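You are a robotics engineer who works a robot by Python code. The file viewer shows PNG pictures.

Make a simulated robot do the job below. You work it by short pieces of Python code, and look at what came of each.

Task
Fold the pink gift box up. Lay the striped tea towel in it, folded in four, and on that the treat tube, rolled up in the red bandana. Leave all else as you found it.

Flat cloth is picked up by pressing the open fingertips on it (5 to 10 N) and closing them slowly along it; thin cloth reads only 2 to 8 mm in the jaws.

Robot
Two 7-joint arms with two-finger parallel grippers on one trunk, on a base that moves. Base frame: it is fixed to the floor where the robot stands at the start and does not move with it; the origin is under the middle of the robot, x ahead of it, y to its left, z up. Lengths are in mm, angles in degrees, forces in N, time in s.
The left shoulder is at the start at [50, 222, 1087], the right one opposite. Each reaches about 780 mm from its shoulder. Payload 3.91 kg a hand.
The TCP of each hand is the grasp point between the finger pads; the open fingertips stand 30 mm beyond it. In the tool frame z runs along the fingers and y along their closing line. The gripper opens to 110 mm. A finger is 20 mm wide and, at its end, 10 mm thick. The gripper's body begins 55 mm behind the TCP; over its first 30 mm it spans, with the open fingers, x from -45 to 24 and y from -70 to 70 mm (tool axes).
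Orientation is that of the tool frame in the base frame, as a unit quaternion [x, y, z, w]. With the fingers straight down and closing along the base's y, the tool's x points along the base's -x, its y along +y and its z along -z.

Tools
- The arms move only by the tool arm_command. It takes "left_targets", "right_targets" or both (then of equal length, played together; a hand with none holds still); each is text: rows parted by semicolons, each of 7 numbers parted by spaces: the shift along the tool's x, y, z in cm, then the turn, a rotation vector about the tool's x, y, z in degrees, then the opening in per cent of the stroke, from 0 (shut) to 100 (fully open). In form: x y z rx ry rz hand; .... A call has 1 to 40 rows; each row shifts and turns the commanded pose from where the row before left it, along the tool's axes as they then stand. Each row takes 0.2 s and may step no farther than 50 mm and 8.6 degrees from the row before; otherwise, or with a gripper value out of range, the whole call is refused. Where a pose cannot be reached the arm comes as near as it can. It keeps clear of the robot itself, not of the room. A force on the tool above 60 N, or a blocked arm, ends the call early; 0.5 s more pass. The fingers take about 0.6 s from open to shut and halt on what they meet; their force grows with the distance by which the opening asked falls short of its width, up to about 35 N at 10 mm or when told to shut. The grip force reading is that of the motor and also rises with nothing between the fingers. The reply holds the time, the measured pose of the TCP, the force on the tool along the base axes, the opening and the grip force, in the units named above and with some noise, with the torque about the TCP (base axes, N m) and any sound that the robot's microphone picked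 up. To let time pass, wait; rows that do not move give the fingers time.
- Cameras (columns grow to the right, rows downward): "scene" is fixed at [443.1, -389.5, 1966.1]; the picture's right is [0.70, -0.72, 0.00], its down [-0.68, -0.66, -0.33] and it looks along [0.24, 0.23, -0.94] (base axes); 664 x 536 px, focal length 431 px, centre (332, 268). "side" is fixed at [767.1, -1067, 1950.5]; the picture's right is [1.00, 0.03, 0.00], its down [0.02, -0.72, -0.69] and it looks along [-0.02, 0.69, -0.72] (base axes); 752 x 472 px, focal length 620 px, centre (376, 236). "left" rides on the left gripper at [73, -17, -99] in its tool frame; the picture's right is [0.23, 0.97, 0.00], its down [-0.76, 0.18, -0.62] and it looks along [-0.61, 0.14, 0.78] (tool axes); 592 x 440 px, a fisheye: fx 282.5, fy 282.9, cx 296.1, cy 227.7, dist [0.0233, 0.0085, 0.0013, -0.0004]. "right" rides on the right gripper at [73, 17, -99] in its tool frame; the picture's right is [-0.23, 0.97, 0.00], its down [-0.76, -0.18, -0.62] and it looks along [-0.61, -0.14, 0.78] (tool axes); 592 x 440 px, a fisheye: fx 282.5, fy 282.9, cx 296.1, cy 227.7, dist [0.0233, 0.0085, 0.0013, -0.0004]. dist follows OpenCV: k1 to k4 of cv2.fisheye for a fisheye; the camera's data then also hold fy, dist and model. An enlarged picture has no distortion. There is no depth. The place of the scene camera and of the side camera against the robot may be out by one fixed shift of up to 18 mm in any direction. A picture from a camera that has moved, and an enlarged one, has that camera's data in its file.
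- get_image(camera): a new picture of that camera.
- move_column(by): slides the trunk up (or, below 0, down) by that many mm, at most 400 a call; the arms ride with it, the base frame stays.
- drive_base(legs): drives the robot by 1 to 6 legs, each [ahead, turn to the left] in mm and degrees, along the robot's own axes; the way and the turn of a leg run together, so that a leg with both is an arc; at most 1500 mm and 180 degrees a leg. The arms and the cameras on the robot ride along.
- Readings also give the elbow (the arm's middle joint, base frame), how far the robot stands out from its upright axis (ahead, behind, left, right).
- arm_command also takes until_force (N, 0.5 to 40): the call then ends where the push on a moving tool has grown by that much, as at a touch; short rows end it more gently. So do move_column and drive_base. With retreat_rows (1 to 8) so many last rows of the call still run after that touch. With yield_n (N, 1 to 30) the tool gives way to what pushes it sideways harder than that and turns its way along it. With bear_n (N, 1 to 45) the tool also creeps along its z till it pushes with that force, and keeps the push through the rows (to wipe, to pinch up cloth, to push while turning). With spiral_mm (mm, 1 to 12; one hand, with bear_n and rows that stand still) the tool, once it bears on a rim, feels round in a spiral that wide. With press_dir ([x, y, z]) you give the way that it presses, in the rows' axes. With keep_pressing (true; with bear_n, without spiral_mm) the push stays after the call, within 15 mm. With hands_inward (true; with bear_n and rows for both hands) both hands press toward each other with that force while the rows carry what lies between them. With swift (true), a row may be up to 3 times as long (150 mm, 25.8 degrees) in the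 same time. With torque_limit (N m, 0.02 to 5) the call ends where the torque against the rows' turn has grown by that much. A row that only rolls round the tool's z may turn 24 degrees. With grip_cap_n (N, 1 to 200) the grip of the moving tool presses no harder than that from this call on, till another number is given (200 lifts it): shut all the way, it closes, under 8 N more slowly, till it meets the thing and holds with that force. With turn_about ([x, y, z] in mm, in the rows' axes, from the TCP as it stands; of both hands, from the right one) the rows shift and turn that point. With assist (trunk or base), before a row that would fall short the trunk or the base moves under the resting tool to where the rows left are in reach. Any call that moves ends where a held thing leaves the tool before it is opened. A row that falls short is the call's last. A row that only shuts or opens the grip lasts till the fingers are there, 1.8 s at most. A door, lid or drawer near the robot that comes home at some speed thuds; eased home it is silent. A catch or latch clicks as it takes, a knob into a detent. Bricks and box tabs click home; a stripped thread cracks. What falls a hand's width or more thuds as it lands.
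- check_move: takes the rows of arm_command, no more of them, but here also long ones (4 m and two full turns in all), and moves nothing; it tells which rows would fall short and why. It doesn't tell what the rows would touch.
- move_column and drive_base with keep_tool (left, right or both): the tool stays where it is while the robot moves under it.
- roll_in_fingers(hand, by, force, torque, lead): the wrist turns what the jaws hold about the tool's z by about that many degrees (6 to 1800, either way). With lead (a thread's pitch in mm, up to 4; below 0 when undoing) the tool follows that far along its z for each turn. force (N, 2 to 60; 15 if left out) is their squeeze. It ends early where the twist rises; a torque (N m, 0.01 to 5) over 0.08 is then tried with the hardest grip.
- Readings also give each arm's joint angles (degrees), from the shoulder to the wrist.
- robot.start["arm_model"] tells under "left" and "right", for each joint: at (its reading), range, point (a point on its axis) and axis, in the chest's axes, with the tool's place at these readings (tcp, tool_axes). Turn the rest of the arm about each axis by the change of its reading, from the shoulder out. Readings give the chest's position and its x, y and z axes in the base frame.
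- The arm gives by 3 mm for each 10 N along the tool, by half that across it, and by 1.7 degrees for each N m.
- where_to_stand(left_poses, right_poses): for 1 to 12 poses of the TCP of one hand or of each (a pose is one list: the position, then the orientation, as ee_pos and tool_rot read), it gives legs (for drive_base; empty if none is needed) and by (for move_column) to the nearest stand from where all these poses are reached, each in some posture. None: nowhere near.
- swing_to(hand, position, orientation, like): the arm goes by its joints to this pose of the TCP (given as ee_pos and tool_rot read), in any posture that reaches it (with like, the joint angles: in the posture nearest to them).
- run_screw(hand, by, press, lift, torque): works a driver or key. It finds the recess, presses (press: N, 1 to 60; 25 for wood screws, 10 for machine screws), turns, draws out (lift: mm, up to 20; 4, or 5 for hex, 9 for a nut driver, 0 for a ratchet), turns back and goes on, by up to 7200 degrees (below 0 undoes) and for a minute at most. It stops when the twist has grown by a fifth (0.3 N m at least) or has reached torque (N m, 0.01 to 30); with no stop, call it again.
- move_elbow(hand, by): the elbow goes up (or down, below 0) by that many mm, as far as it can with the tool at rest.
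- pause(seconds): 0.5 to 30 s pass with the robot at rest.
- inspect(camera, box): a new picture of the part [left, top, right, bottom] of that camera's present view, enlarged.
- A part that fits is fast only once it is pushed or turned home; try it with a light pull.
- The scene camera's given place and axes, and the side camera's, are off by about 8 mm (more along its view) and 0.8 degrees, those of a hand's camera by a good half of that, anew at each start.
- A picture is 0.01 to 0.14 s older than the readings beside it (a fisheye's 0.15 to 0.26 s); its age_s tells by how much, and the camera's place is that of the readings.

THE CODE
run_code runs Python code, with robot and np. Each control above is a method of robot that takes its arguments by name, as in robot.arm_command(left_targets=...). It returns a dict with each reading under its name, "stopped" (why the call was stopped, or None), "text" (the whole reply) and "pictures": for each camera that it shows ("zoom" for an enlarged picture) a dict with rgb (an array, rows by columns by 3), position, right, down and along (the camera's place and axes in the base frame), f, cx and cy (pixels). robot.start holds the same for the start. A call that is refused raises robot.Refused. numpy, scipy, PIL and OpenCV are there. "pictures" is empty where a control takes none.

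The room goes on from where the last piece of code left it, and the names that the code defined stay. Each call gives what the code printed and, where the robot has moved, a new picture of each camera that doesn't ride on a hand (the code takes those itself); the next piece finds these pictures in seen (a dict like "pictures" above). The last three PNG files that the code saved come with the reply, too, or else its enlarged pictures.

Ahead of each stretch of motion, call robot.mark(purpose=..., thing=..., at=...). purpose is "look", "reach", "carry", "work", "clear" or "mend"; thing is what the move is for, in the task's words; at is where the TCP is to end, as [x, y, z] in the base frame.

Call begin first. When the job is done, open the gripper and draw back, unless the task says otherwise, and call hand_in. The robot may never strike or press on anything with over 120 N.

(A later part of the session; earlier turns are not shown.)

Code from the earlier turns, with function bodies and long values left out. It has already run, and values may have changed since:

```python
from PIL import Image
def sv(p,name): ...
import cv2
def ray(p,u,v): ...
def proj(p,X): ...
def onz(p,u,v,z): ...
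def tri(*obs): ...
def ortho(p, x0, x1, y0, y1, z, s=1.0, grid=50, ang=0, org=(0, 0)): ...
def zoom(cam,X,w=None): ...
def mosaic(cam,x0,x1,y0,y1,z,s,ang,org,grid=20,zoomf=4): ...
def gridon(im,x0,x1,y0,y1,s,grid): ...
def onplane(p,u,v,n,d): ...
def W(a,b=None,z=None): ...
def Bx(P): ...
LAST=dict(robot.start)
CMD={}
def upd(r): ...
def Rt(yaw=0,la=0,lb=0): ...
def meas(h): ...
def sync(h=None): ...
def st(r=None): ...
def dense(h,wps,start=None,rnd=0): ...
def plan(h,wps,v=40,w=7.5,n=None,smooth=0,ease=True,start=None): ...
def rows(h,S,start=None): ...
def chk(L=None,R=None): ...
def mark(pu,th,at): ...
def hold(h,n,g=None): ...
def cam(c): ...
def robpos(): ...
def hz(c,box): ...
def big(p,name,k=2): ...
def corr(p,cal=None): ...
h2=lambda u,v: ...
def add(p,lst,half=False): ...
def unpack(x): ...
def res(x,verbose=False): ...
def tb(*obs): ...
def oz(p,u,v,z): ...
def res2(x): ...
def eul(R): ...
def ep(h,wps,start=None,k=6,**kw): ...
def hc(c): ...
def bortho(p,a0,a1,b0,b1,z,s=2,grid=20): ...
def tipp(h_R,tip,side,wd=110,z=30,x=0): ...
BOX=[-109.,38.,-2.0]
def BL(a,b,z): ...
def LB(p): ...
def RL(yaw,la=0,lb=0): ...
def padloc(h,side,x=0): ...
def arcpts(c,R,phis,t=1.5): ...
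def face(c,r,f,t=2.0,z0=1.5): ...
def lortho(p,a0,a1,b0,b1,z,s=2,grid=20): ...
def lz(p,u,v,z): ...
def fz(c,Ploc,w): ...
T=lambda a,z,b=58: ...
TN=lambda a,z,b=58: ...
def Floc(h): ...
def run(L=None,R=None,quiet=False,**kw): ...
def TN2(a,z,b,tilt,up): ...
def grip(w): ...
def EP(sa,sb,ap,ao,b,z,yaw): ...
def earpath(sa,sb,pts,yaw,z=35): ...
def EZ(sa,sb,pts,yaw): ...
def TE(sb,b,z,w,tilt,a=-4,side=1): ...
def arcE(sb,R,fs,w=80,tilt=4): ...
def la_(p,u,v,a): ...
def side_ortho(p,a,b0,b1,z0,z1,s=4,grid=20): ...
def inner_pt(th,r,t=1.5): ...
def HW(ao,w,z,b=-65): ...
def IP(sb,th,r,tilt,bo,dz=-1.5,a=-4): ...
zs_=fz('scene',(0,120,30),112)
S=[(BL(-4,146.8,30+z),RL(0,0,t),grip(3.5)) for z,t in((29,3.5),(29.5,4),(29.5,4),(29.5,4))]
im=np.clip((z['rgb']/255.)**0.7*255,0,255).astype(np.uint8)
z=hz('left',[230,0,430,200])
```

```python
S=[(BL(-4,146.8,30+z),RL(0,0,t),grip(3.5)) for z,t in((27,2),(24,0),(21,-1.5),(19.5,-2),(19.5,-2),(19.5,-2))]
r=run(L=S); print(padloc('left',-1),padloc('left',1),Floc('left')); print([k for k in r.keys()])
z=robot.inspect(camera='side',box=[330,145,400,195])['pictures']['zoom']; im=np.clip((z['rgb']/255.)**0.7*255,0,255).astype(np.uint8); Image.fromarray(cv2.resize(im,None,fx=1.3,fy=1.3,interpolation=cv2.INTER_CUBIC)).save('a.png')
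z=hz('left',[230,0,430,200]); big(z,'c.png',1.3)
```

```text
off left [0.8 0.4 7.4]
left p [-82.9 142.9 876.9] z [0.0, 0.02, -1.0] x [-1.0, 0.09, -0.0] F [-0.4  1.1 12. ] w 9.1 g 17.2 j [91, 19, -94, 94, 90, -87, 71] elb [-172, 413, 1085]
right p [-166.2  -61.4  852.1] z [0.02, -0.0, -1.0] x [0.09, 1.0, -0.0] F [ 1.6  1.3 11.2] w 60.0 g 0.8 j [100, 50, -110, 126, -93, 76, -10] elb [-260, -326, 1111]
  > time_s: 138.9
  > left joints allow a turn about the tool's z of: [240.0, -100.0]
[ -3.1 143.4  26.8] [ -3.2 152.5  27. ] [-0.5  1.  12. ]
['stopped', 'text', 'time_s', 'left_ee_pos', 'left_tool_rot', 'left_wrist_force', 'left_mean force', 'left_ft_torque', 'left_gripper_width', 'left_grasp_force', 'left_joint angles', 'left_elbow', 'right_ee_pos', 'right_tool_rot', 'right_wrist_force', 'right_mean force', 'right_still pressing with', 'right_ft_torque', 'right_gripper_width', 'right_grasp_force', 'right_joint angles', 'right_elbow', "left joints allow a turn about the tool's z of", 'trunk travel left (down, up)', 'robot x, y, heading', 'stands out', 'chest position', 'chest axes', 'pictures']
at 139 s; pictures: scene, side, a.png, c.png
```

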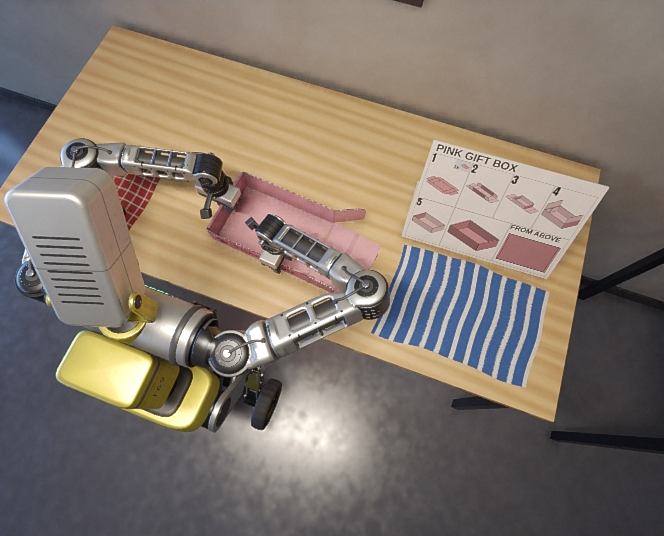

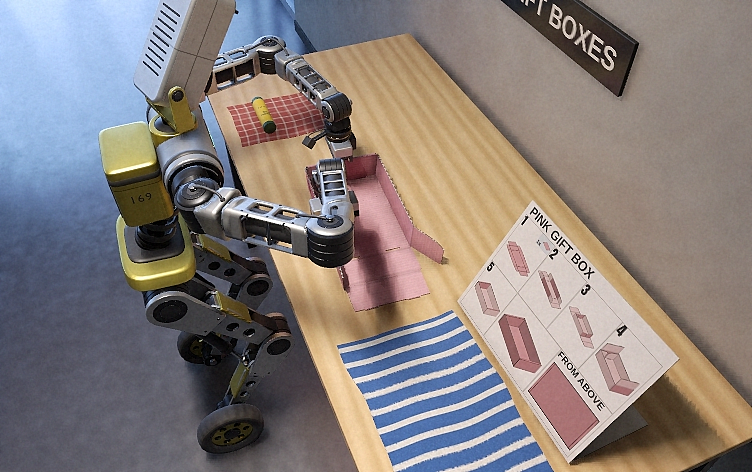

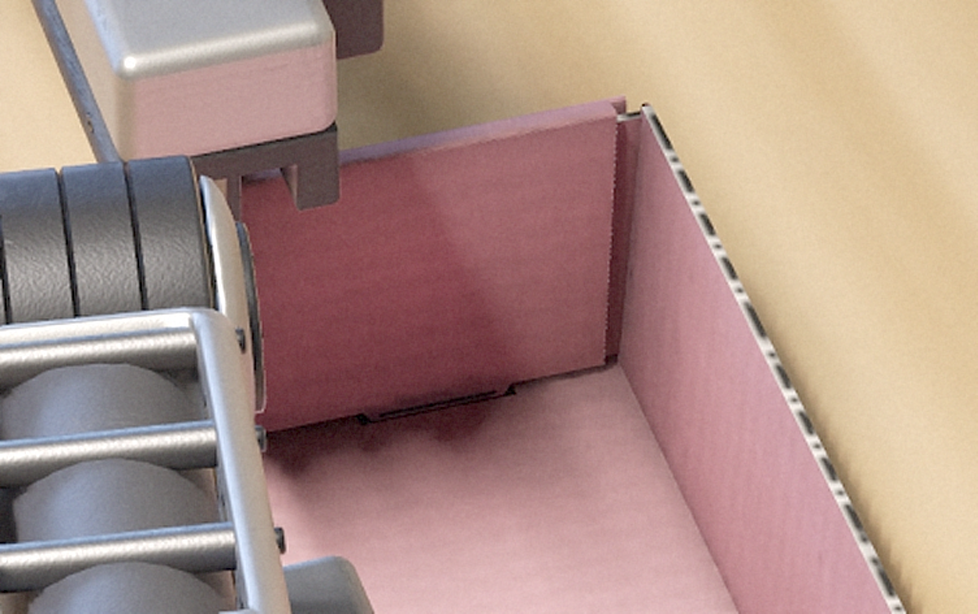

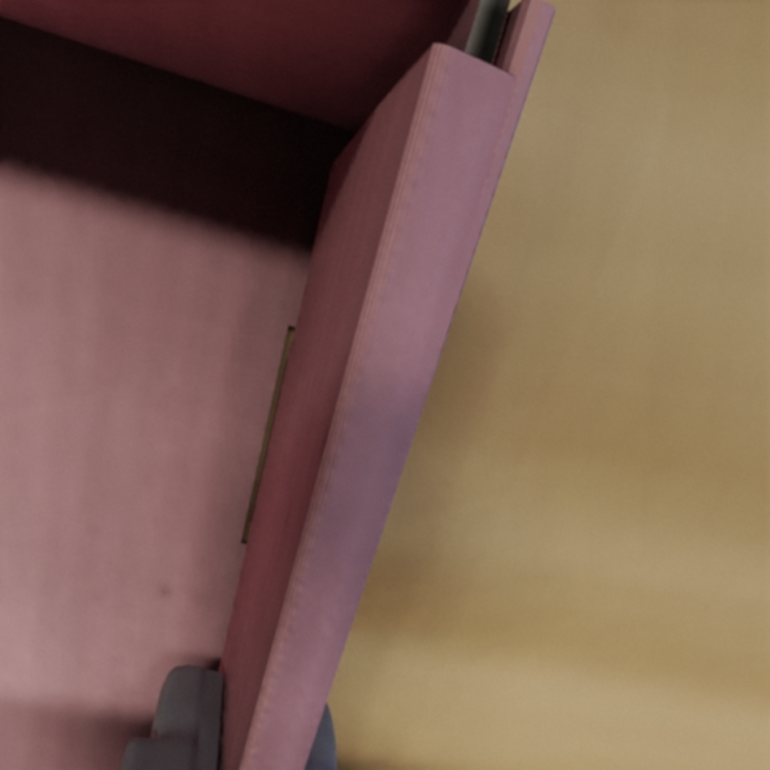

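```python
S=[(BL(-4,147,30+z),RL(0,0,t),grip(w)) for z,t,w in((24,-1,3.5),(26,0,3.5),(26,0,14),(26,0,14),(26,0,14))]
r=run(L=S); print(padloc('left',-1),padloc('left',1),Floc('left'))
z=robot.inspect(camera='side',box=[330,145,400,195])['pictures']['zoom']; im=np.clip((z['rgb']/255.)**0.7*255,0,255).astype(np.uint8); Image.fromarray(cv2.resize(im,None,fx=1.3,fy=1.3,interpolation=cv2.INTER_CUBIC)).save('a.png')
z=hz('left',[230,0,430,200]); big(z,'c.png',1.3)
```

```text
off left [-0.7  1.1  1.6]
left p [-84.3 143.7 877.6] z [-0.0, 0.01, -1.0] x [-1.0, 0.09, 0.0] F [ 0.9  0.4 -0.2] w 13.9 g 0.2 j [90, 19, -94, 95, 90, -87, 70] elb [-173, 415, 1085]
right p [-166.2  -61.4  852.1] z [0.02, -0.0, -1.0] x [0.09, 1.0, -0.0] F [ 0.6  1.1 11.3] w 60.0 g 0.3 j [100, 50, -110, 126, -93, 76, -10] elb [-260, -326, 1112]
  > time_s: 141.0
  > left joints allow a turn about the tool's z of: [240.0, -100.0]
[ -4.9 141.4  27.5] [ -4.9 155.3  27.7] [ 0.9  0.4 -0.2]
at 141 s; pictures: scene, side, a.png, c.png
```

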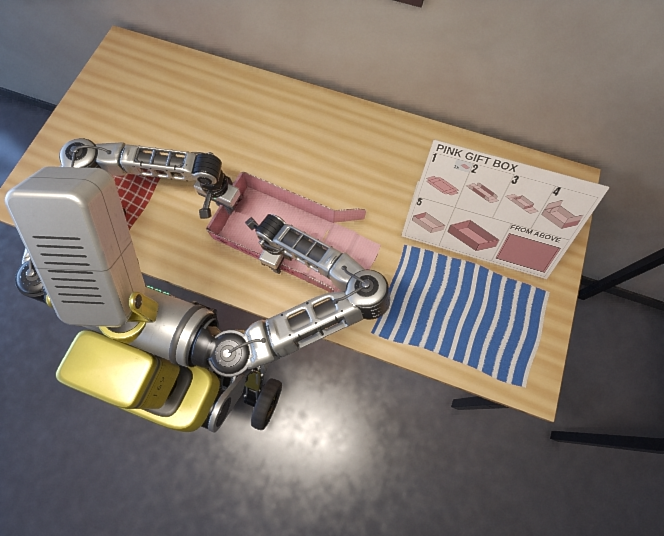

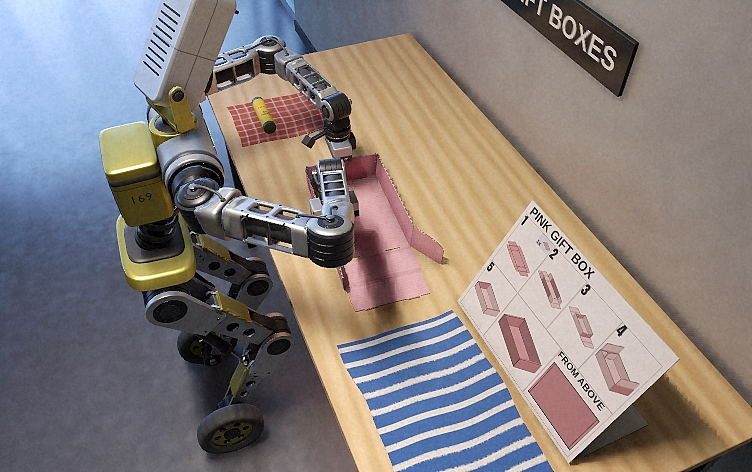

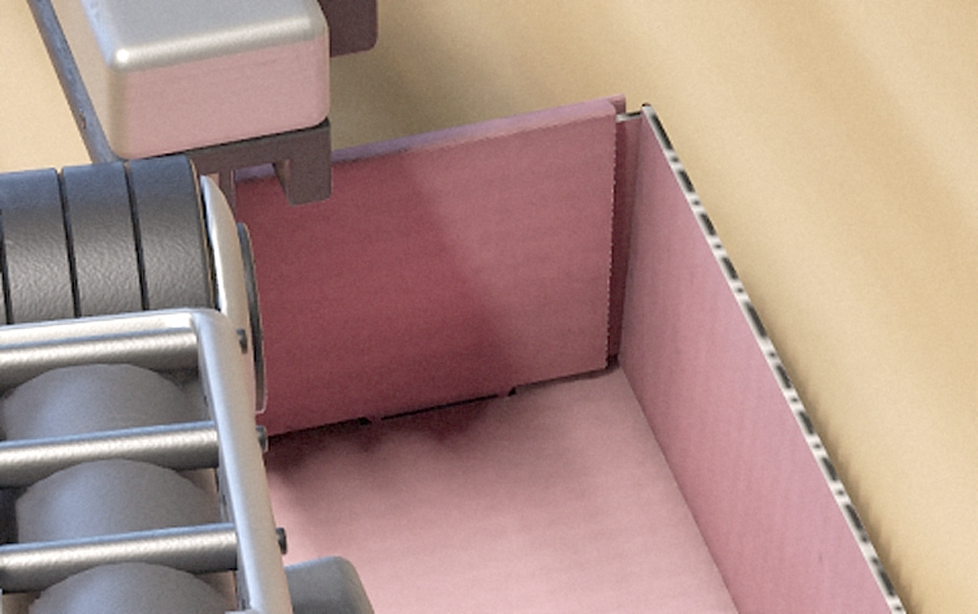

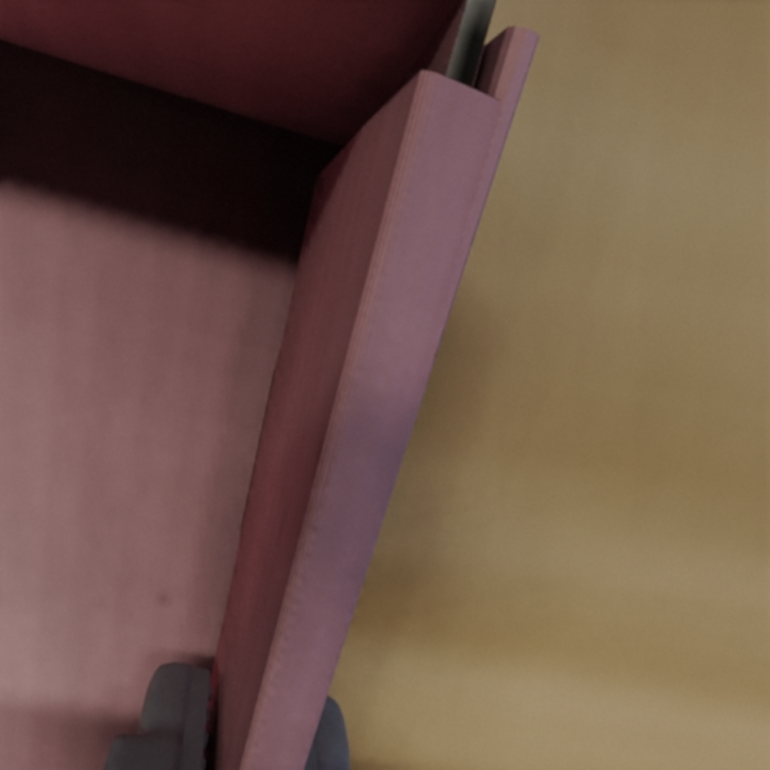

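```python
c=BL(0.3,1.5,0); BOX[:]=[c[0],c[1],BOX[2]]
R0=RL(0)
S=plan('left',[(BL(-4,145.5,30+45),R0,grip(22)),(BL(-3,145,30+86),R0,grip(22))],v=25,ease=False)+[(BL(0,143,30+87),R0,0),(BL(0,142,30+83),R0,0),(BL(0,142,30+79),R0,0)]
mark('work','pink gift box',BL(0,142,106))
r=run(L=S,quiet=True); print(padloc('left',1),Floc('left'),LAST['left_gripper_width'],r.get('sound'))
r=run(L=hold('left',6),bear_n=22); print(padloc('left',1),Floc('left')); print(r['text'])
z=robot.inspect(camera='side',box=[330,145,400,195])['pictures']['zoom']; im=np.clip((z['rgb']/255.)**0.7*255,0,255).astype(np.uint8); Image.fromarray(cv2.resize(im,None,fx=1.3,fy=1.3,interpolation=cv2.INTER_CUBIC)).save('a.png')
z=fz('scene',(0,120,40),112); sv(z,'c.png')
```

```text
[ -0.7 142.7  80.9] [0.1 0.2 0.8] 0.0 None
off left [-0.3  1.  -1.6]
left p [-80.  139.7 927.4] z [0.0, 0.01, -1.0] x [-1.0, 0.09, -0.0] F [-1.1  2.4 23. ] w 0.0 g 27.4 j [94, 18, -89, 93, 94, -92, 70] elb [-173, 411, 1105]
right p [-166.4  -61.4  852. ] z [0.02, -0.0, -1.0] x [0.09, 1.0, 0.0] F [ 1.8  1.9 10.6] w 60.0 g 0.7 j [100, 50, -110, 126, -94, 76, -10] elb [-260, -326, 1111]
  > time_s: 143.9
  > left joints allow a turn about the tool's z of: [240.0, -100.0]
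[ -0.3 143.2  77.4] [-1.4  2.3 23. ]
time_s: 143.9
left_ee_pos: [640.1, 223.1, 927.4]
left_tool_rot: [-0.163, 0.987, 0.004, 0.0]
left_wrist_force: [-2.0, 1.7, 23.0]
left_mean force: [-1.27, 1.27, 16.34]
left_ft_torque: [0.03, -0.01, -0.03]
left_gripper_width: 0.0
left_grasp_force: 27.4
left_joint angles: [94.3, 18.5, -89.2, 93.1, 94.1, -92.3, 69.6]
left_elbow: [445.0, 433.0, 1105.0]
right_ee_pos: [643.0, 4.2, 852.0]
right_tool_rot: [0.583, 0.813, 0.008, 0.005]
right_wrist_force: [0.9, 2.5, 10.6]
right_mean force: [0.49, 1.98, 12.09]
right_still pressing with: 12
right_ft_torque: [0.05, -0.29, 0.13]
right_gripper_width: 60.0
right_grasp_force: 0.7
right_joint angles: [99.8, 50.4, -110.3, 126.3, -93.5, 75.8, -9.5]
right_elbow: [665.0, -276.0, 1111.0]
left joints allow a turn about the tool's z of: [240.0, -100.0]
trunk travel left (down, up): [-326.0, 157.0]
robot x, y, heading: [256.7, 21.4, 24.1]
stands out: [480.0, 290.0, 350.0, 500.0]
chest position: [254.8, 23.8, 1083.4]
chest axes: [[0.9146, 0.4044, 0.0022], [-0.4044, 0.9146, -0.0006], [-0.0022, -0.0004, 1.0]]
at 144 s; pictures: scene, side, a.png, c.png
```

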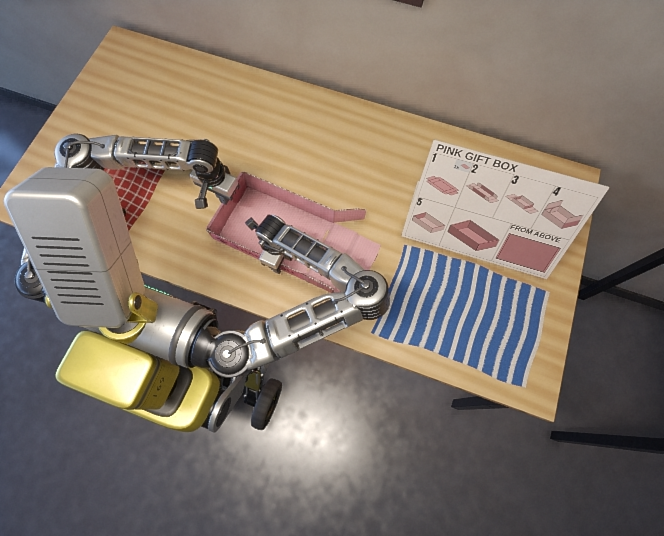

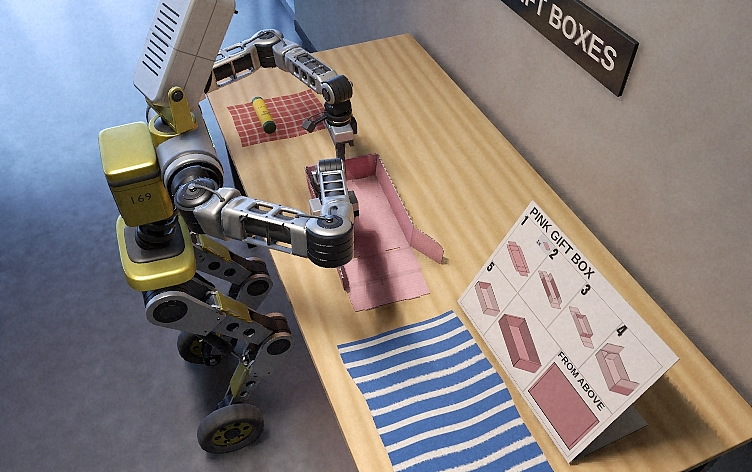

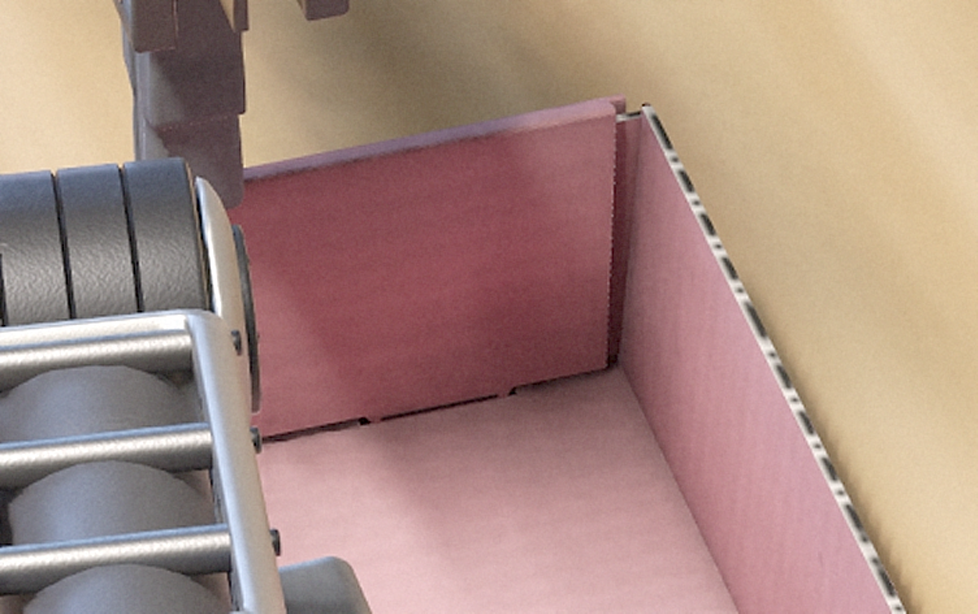

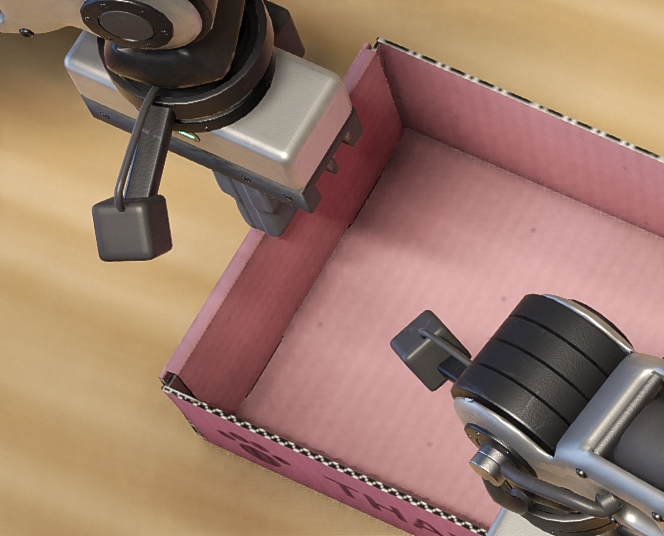

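```python
print([(k,LAST[k]) for k in LAST if k not in robot.start and not k.startswith(('left j','right j'))])
def gam(z,g=.7,k=1): 
    im=np.clip((z['rgb']/255.)**g*255,0,255).astype(np.uint8); return cv2.resize(im,None,fx=k,fy=k,interpolation=cv2.INTER_CUBIC)
z=robot.inspect(camera='side',box=[350,168,382,188])['pictures']['zoom']; Image.fromarray(gam(z,.8,1.5)).save('a.png'); print(z['f'])
z=fz('scene',(-50,140,5),40); Image.fromarray(gam(z,.8,1.5)).save('b.png'); print(z['f'])
z=hz('left',[200,20,360,200]); big(z,'c.png',1.5)
```

```text
[('stopped in row 7 (right hand)', "the force on the tool changed by as much as was asked; the commanded pose now lies on the row's line, as far along as the tool got"), ('stopped in row 4 (left hand)', "the force on the tool changed by as much as was asked; the commanded pose now lies on the row's line, as far along as the tool got"), ('left_mean force', [-1.27, 1.27, 16.34]), ('right_mean force', [0.49, 1.98, 12.09]), ('right_still pressing with', 12), ('stopped in row 6 (left hand)', "the force on the tool changed by as much as was asked; the commanded pose now lies on the row's line, as far along as the tool got"), ('stopped in row 1 (left hand)', "the force on the tool changed by as much as was asked; the commanded pose now lies on the row's line, as far along as the tool got"), ('stopped in row 3 (left hand)', "the force on the tool changed by as much as was asked; the commanded pose now lies on the row's line, as far along as the tool got")]
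9911.5
6891.6
at 144 s; pictures: a.png, b.png, c.png
```

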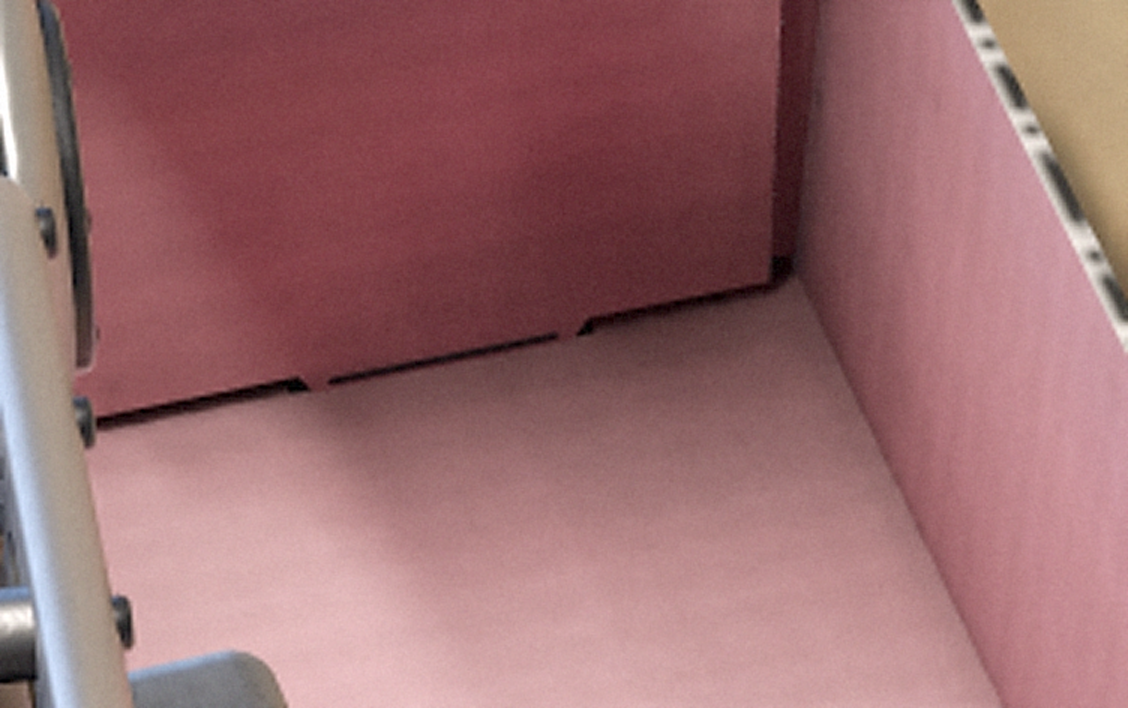

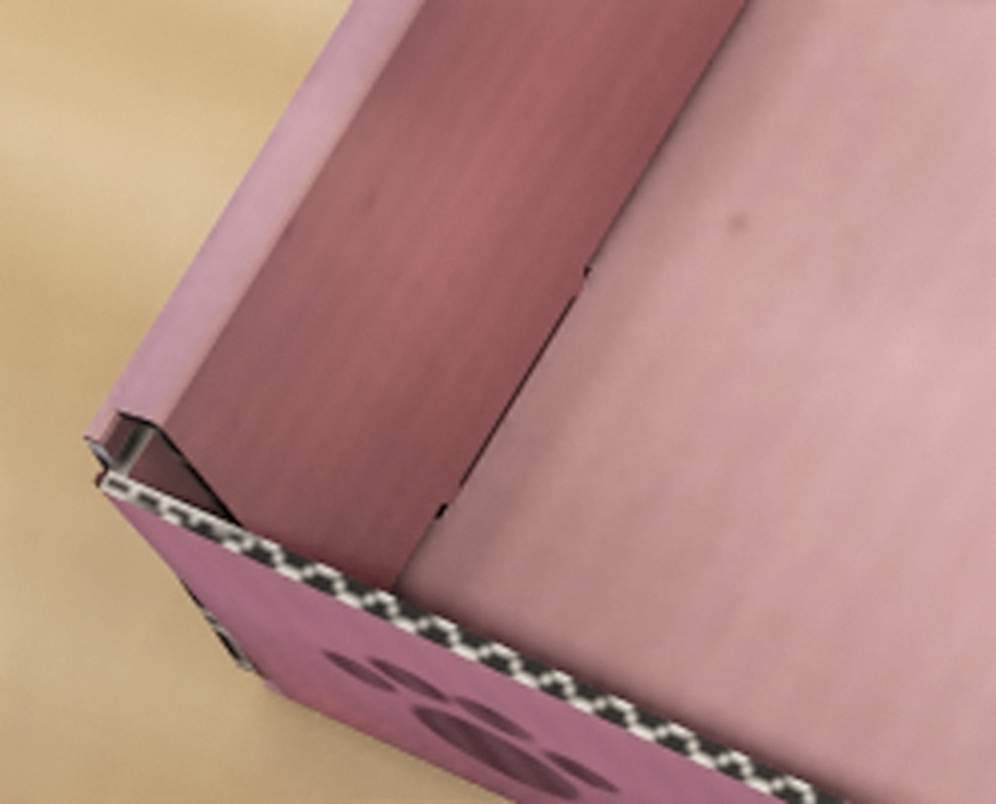

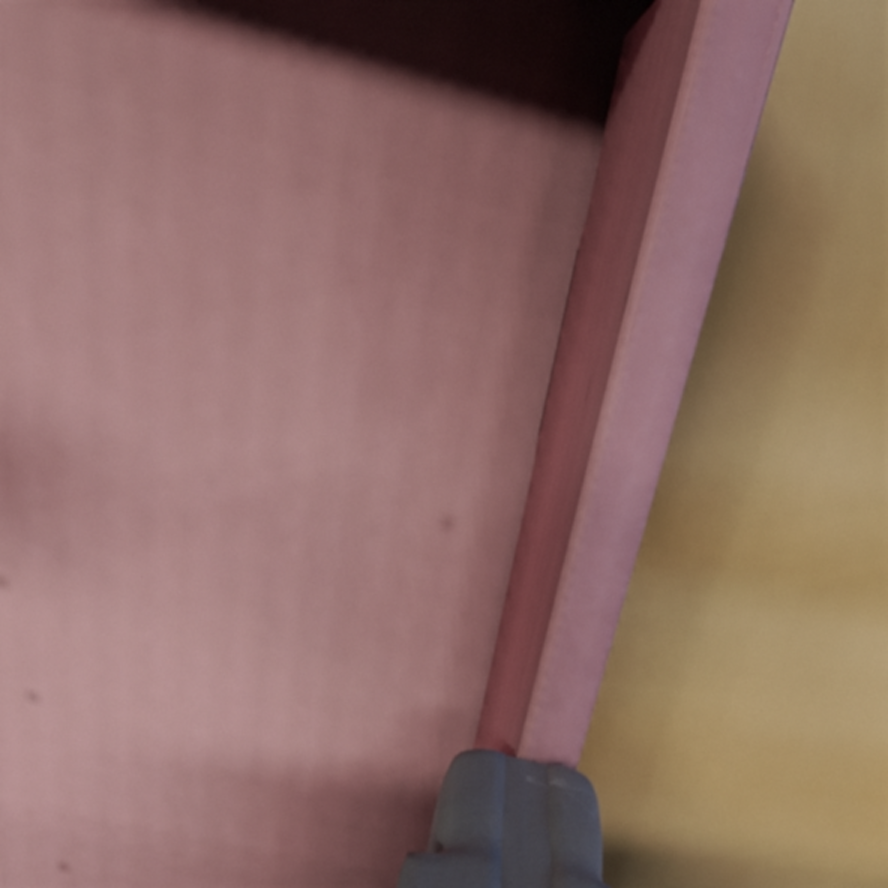

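```python
z=fz('side',(45,-220,3),100); Image.fromarray(lortho(z,20,105,-310,-130,3,8,10)).save('a.png')
z=robot.inspect(camera='side',box=[362,146,386,162])['pictures']['zoom']; Image.fromarray(gam(z,.8,1.3)).save('b.png')
z=fz('scene',(-92,147,70),24); Image.fromarray(gam(z,.8,1.3)).save('c.png')
```

```text
at 144 s; pictures: a.png, b.png, c.png
```

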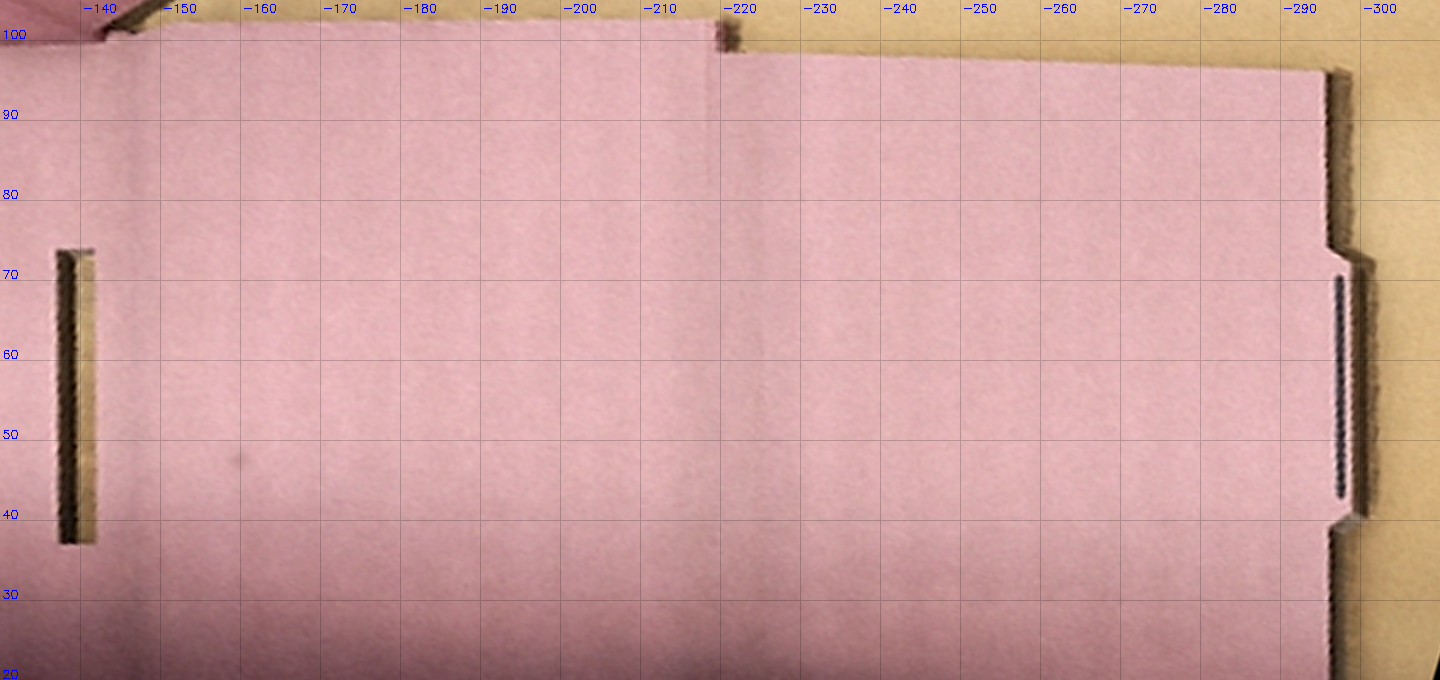

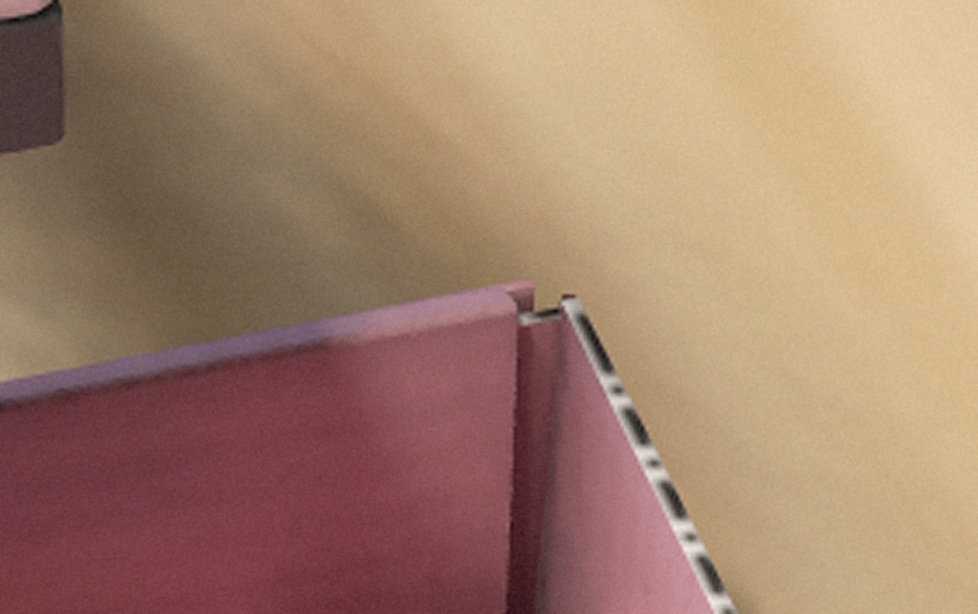

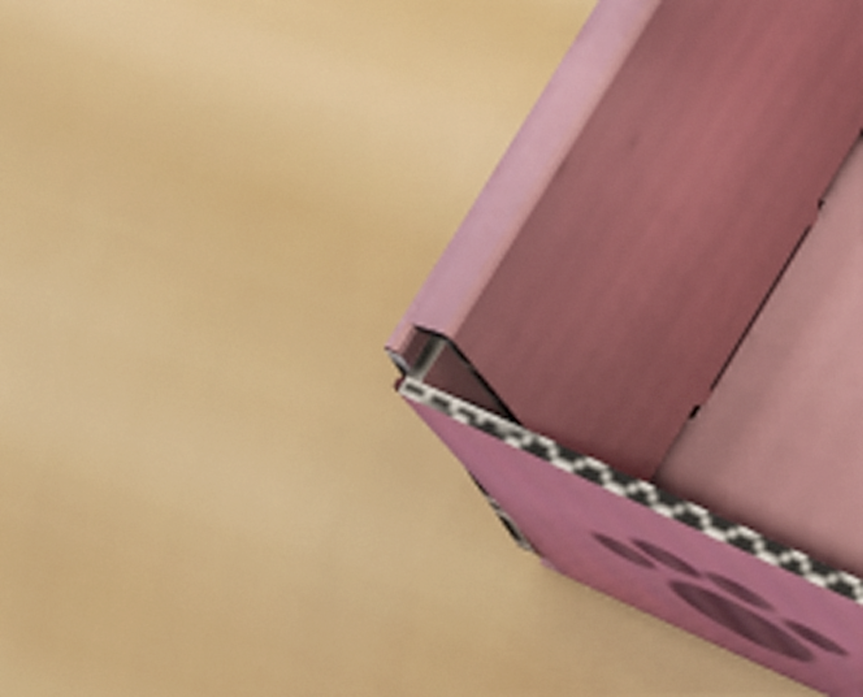

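```python
r=run(L=hold('left',7),bear_n=42); print(padloc('left',1),Floc('left'))
z=robot.inspect(camera='side',box=[350,168,382,188])['pictures']['zoom']; Image.fromarray(gam(z,.8,1.3)).save('a.png')
z=fz('scene',(-50,140,5),40); Image.fromarray(gam(z,.8,1.3)).save('b.png')
```

```text
off left [-0.4  0.7 -2. ]
left p [-80.1 139.4 927. ] z [0.0, 0.01, -1.0] x [-1.0, 0.09, -0.0] F [-1.5  5.  41.5] w 0.0 g 27.6 j [94, 18, -89, 93, 94, -92, 69] elb [-173, 411, 1104]
right p [-166.5  -61.4  851.9] z [0.02, -0.0, -1.0] x [0.09, 1.0, -0.0] F [ 1.1  0.8 11.9] w 60.0 g 1.4 j [100, 50, -110, 126, -94, 76, -10] elb [-260, -325, 1111]
  > time_s: 145.5
  > left joints allow a turn about the tool's z of: [240.0, -100.0]
[ -0.4 142.8  77. ] [-1.9  4.9 41.5]
at 146 s; pictures: scene, side, a.png, b.png
```

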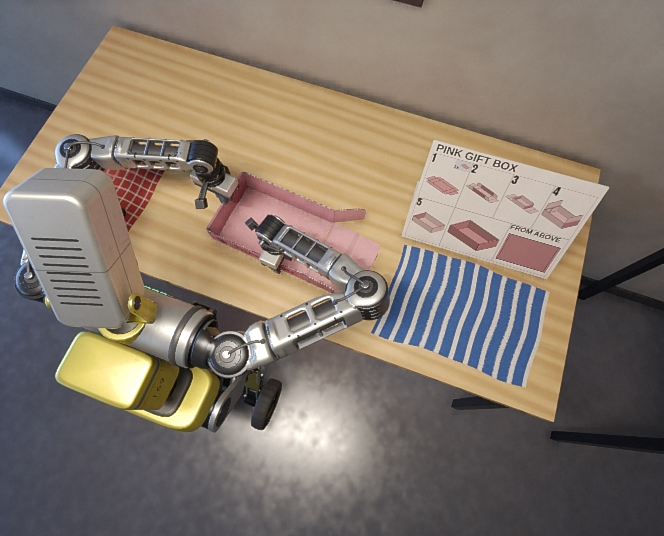

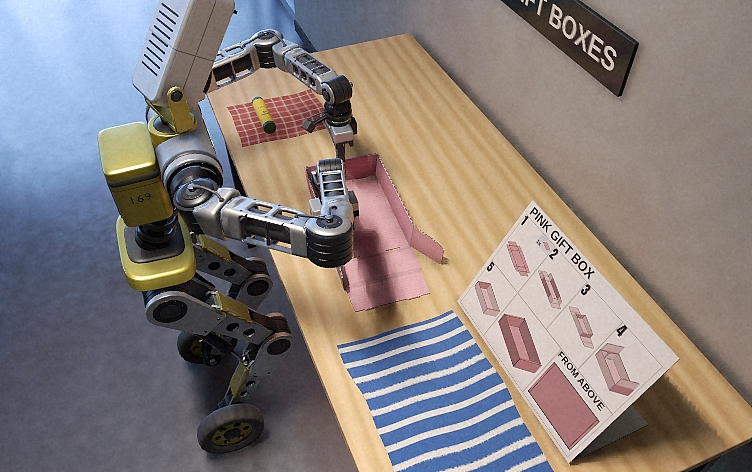

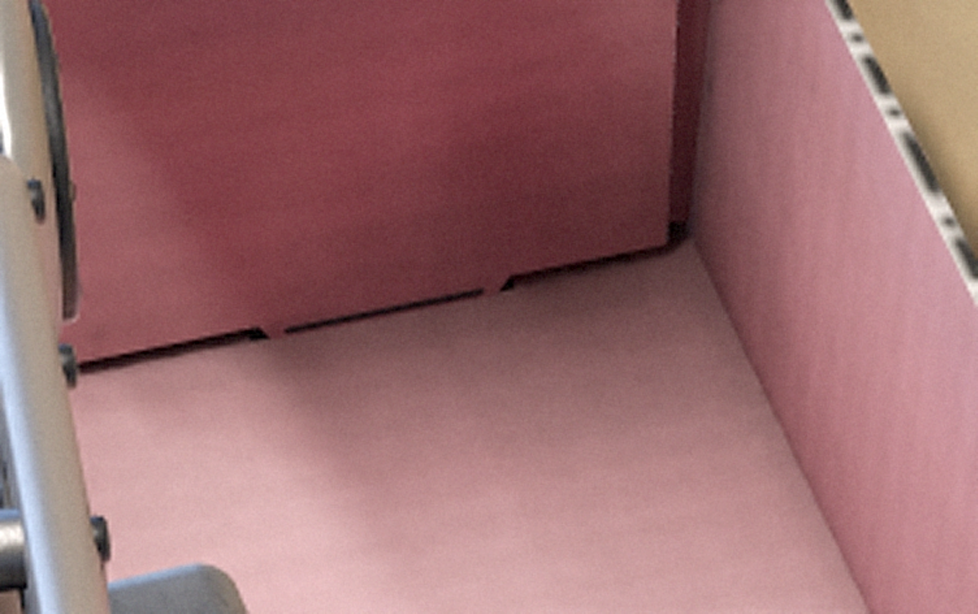

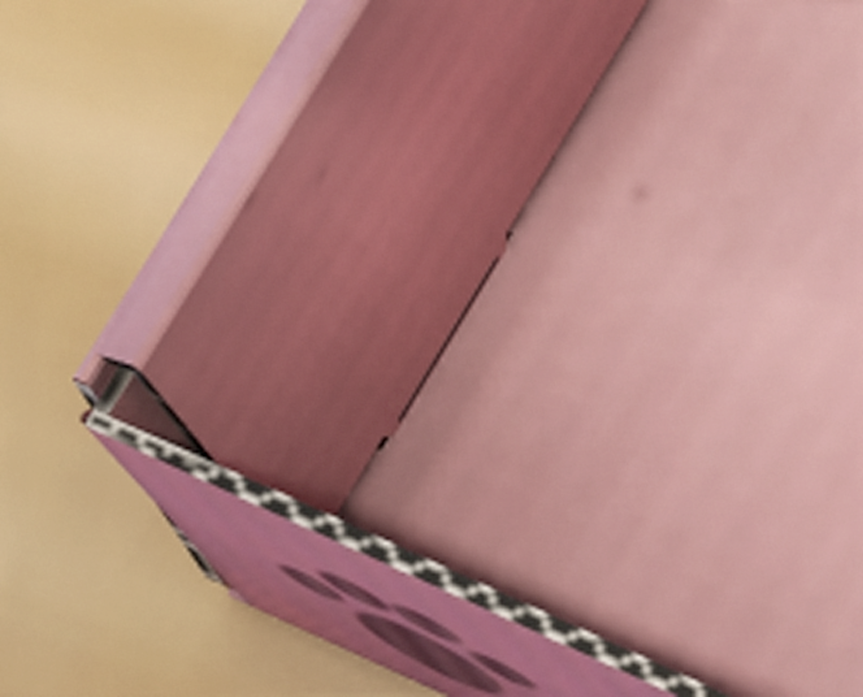

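```python
sync('left'); p,R_=CMD['left']
mark('mend','pink gift box',BL(0,146,48))
r=run(L=[(p+[0,0,12],R_,0),(p+[0,1,24],R_,0),(p+[0,3,29],R_,0)],quiet=True); sync('left'); print(padloc('left',1),Floc('left'))
S=[(BL(0,146,30+88),R0,grip(24))]+plan('left',[(BL(0,146,30+19),R0,grip(24))],v=25,start=(BL(0,146,30+88),R0))
S=[(a,b,grip(24)) for a,b,_ in S]+[(BL(0,146,49),R0,grip(2))]*2
r=run(L=S); print(padloc('left',-1),padloc('left',1))
z=robot.inspect(camera='side',box=[350,168,382,188])['pictures']['zoom']; Image.fromarray(gam(z,.8,1.3)).save('a.png')
```

```text
off left [  0.2   0.5 -20.6]
[ -0.7 146.5  85.4] [ 0.5 -0.1 -0.3]
off left [-0.5  0.  -0.1]
left p [-79.9 142.7 868.9] z [0.0, -0.0, -1.0] x [-1.0, 0.09, -0.0] F [-0.5  2.3  0.7] w 8.6 g 35.6 j [88, 19, -92, 94, 88, -88, 70] elb [-173, 415, 1072]
right p [-166.2  -61.5  852.1] z [0.02, -0.0, -1.0] x [0.09, 1.0, -0.0] F [-0.2  1.4 11.7] w 60.0 g 0.9 j [100, 50, -110, 126, -93, 76, -10] elb [-260, -326, 1111]
  > time_s: 148.5
  > left joints allow a turn about the tool's z of: [240.0, -100.0]
[ -0.4 141.6  18.9] [ -0.5 150.2  18.9]
at 149 s; pictures: scene, side, a.png
```

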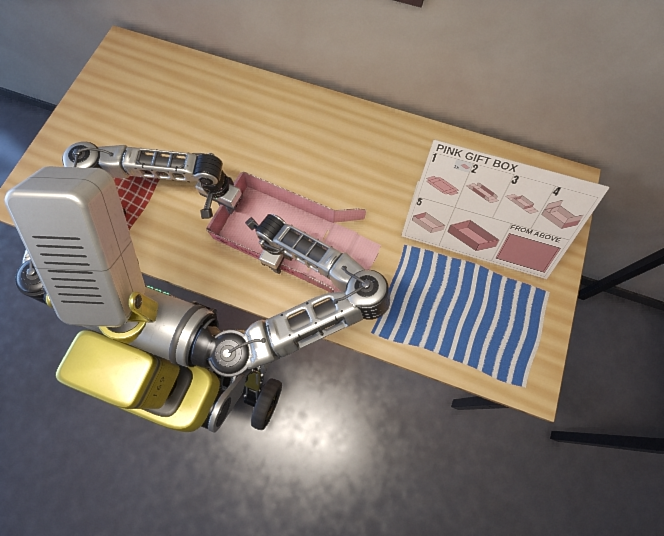

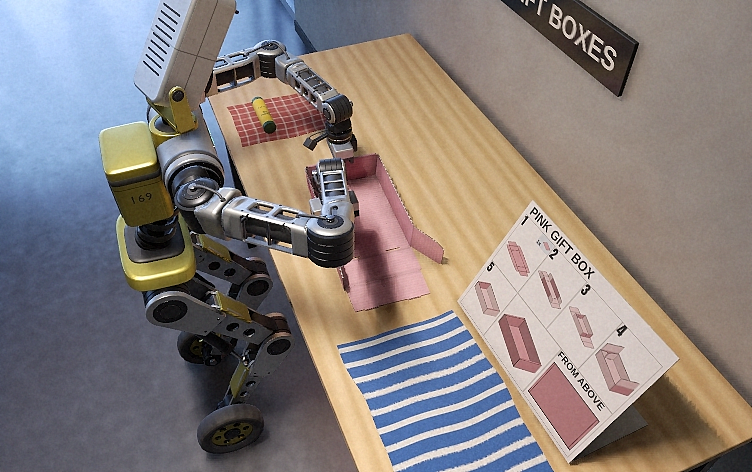

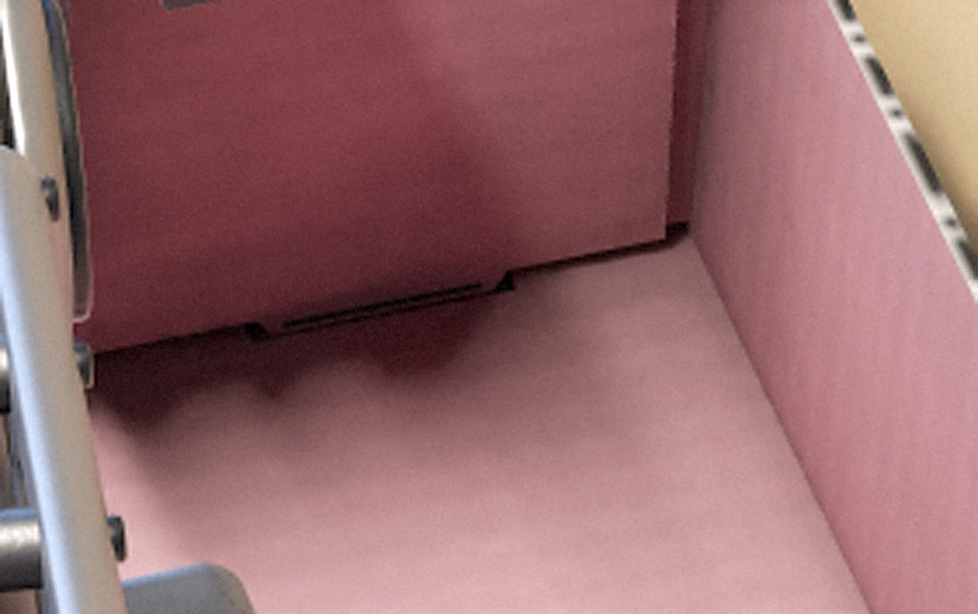

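```python
def tiltp(sb,t,dz,b0=146,a=0,h=49):
    t_=np.radians(t); return (BL(a,sb*(b0+h*np.sin(t_)),h*np.cos(t_)+dz),RL(0,0,sb*t),grip(2))
S=[tiltp(1,t,dz) for t,dz in((-2,-1),(-5,-2),(-8,-3),(-11,-3.5),(-13,-4),(-13,-4))]
r=run(L=S,grip_cap_n=22); print(padloc('left',-1),padloc('left',1),LAST['left_ft_torque'])
z=robot.inspect(camera='side',box=[350,168,382,188])['pictures']['zoom']; Image.fromarray(gam(z,.6,1.3)).save('a.png')
z=robot.inspect(camera='side',box=[330,145,400,195])['pictures']['zoom']; Image.fromarray(gam(z,.7,1.3)).save('b.png')
```

```text
off left [1.8 3.  3.8]
left p [-78.6 134.7 867.5] z [0.02, 0.18, -0.98] x [-1.0, 0.09, -0.0] F [ 2.6 10.5  8.7] w 18.2 g 22.1 j [90, 11, -96, 88, 87, -94, 72] elb [-165, 373, 1084]
right p [-166.5  -63.2  852.2] z [0.01, -0.01, -1.0] x [0.1, 1.0, -0.01] F [-1.2 -3.5 11.8] w 59.8 g 0.1 j [100, 50, -110, 126, -93, 76, -9] elb [-260, -326, 1112]
  > time_s: 150.1
  > left joints allow a turn about the tool's z of: [240.0, -100.0]
  > heard: click, click
[  1.5 134.7  16.3] [  1.4 152.6  19.7] [-1.47, -0.1, -0.21]
at 150 s; pictures: scene, side, a.png, b.png
```

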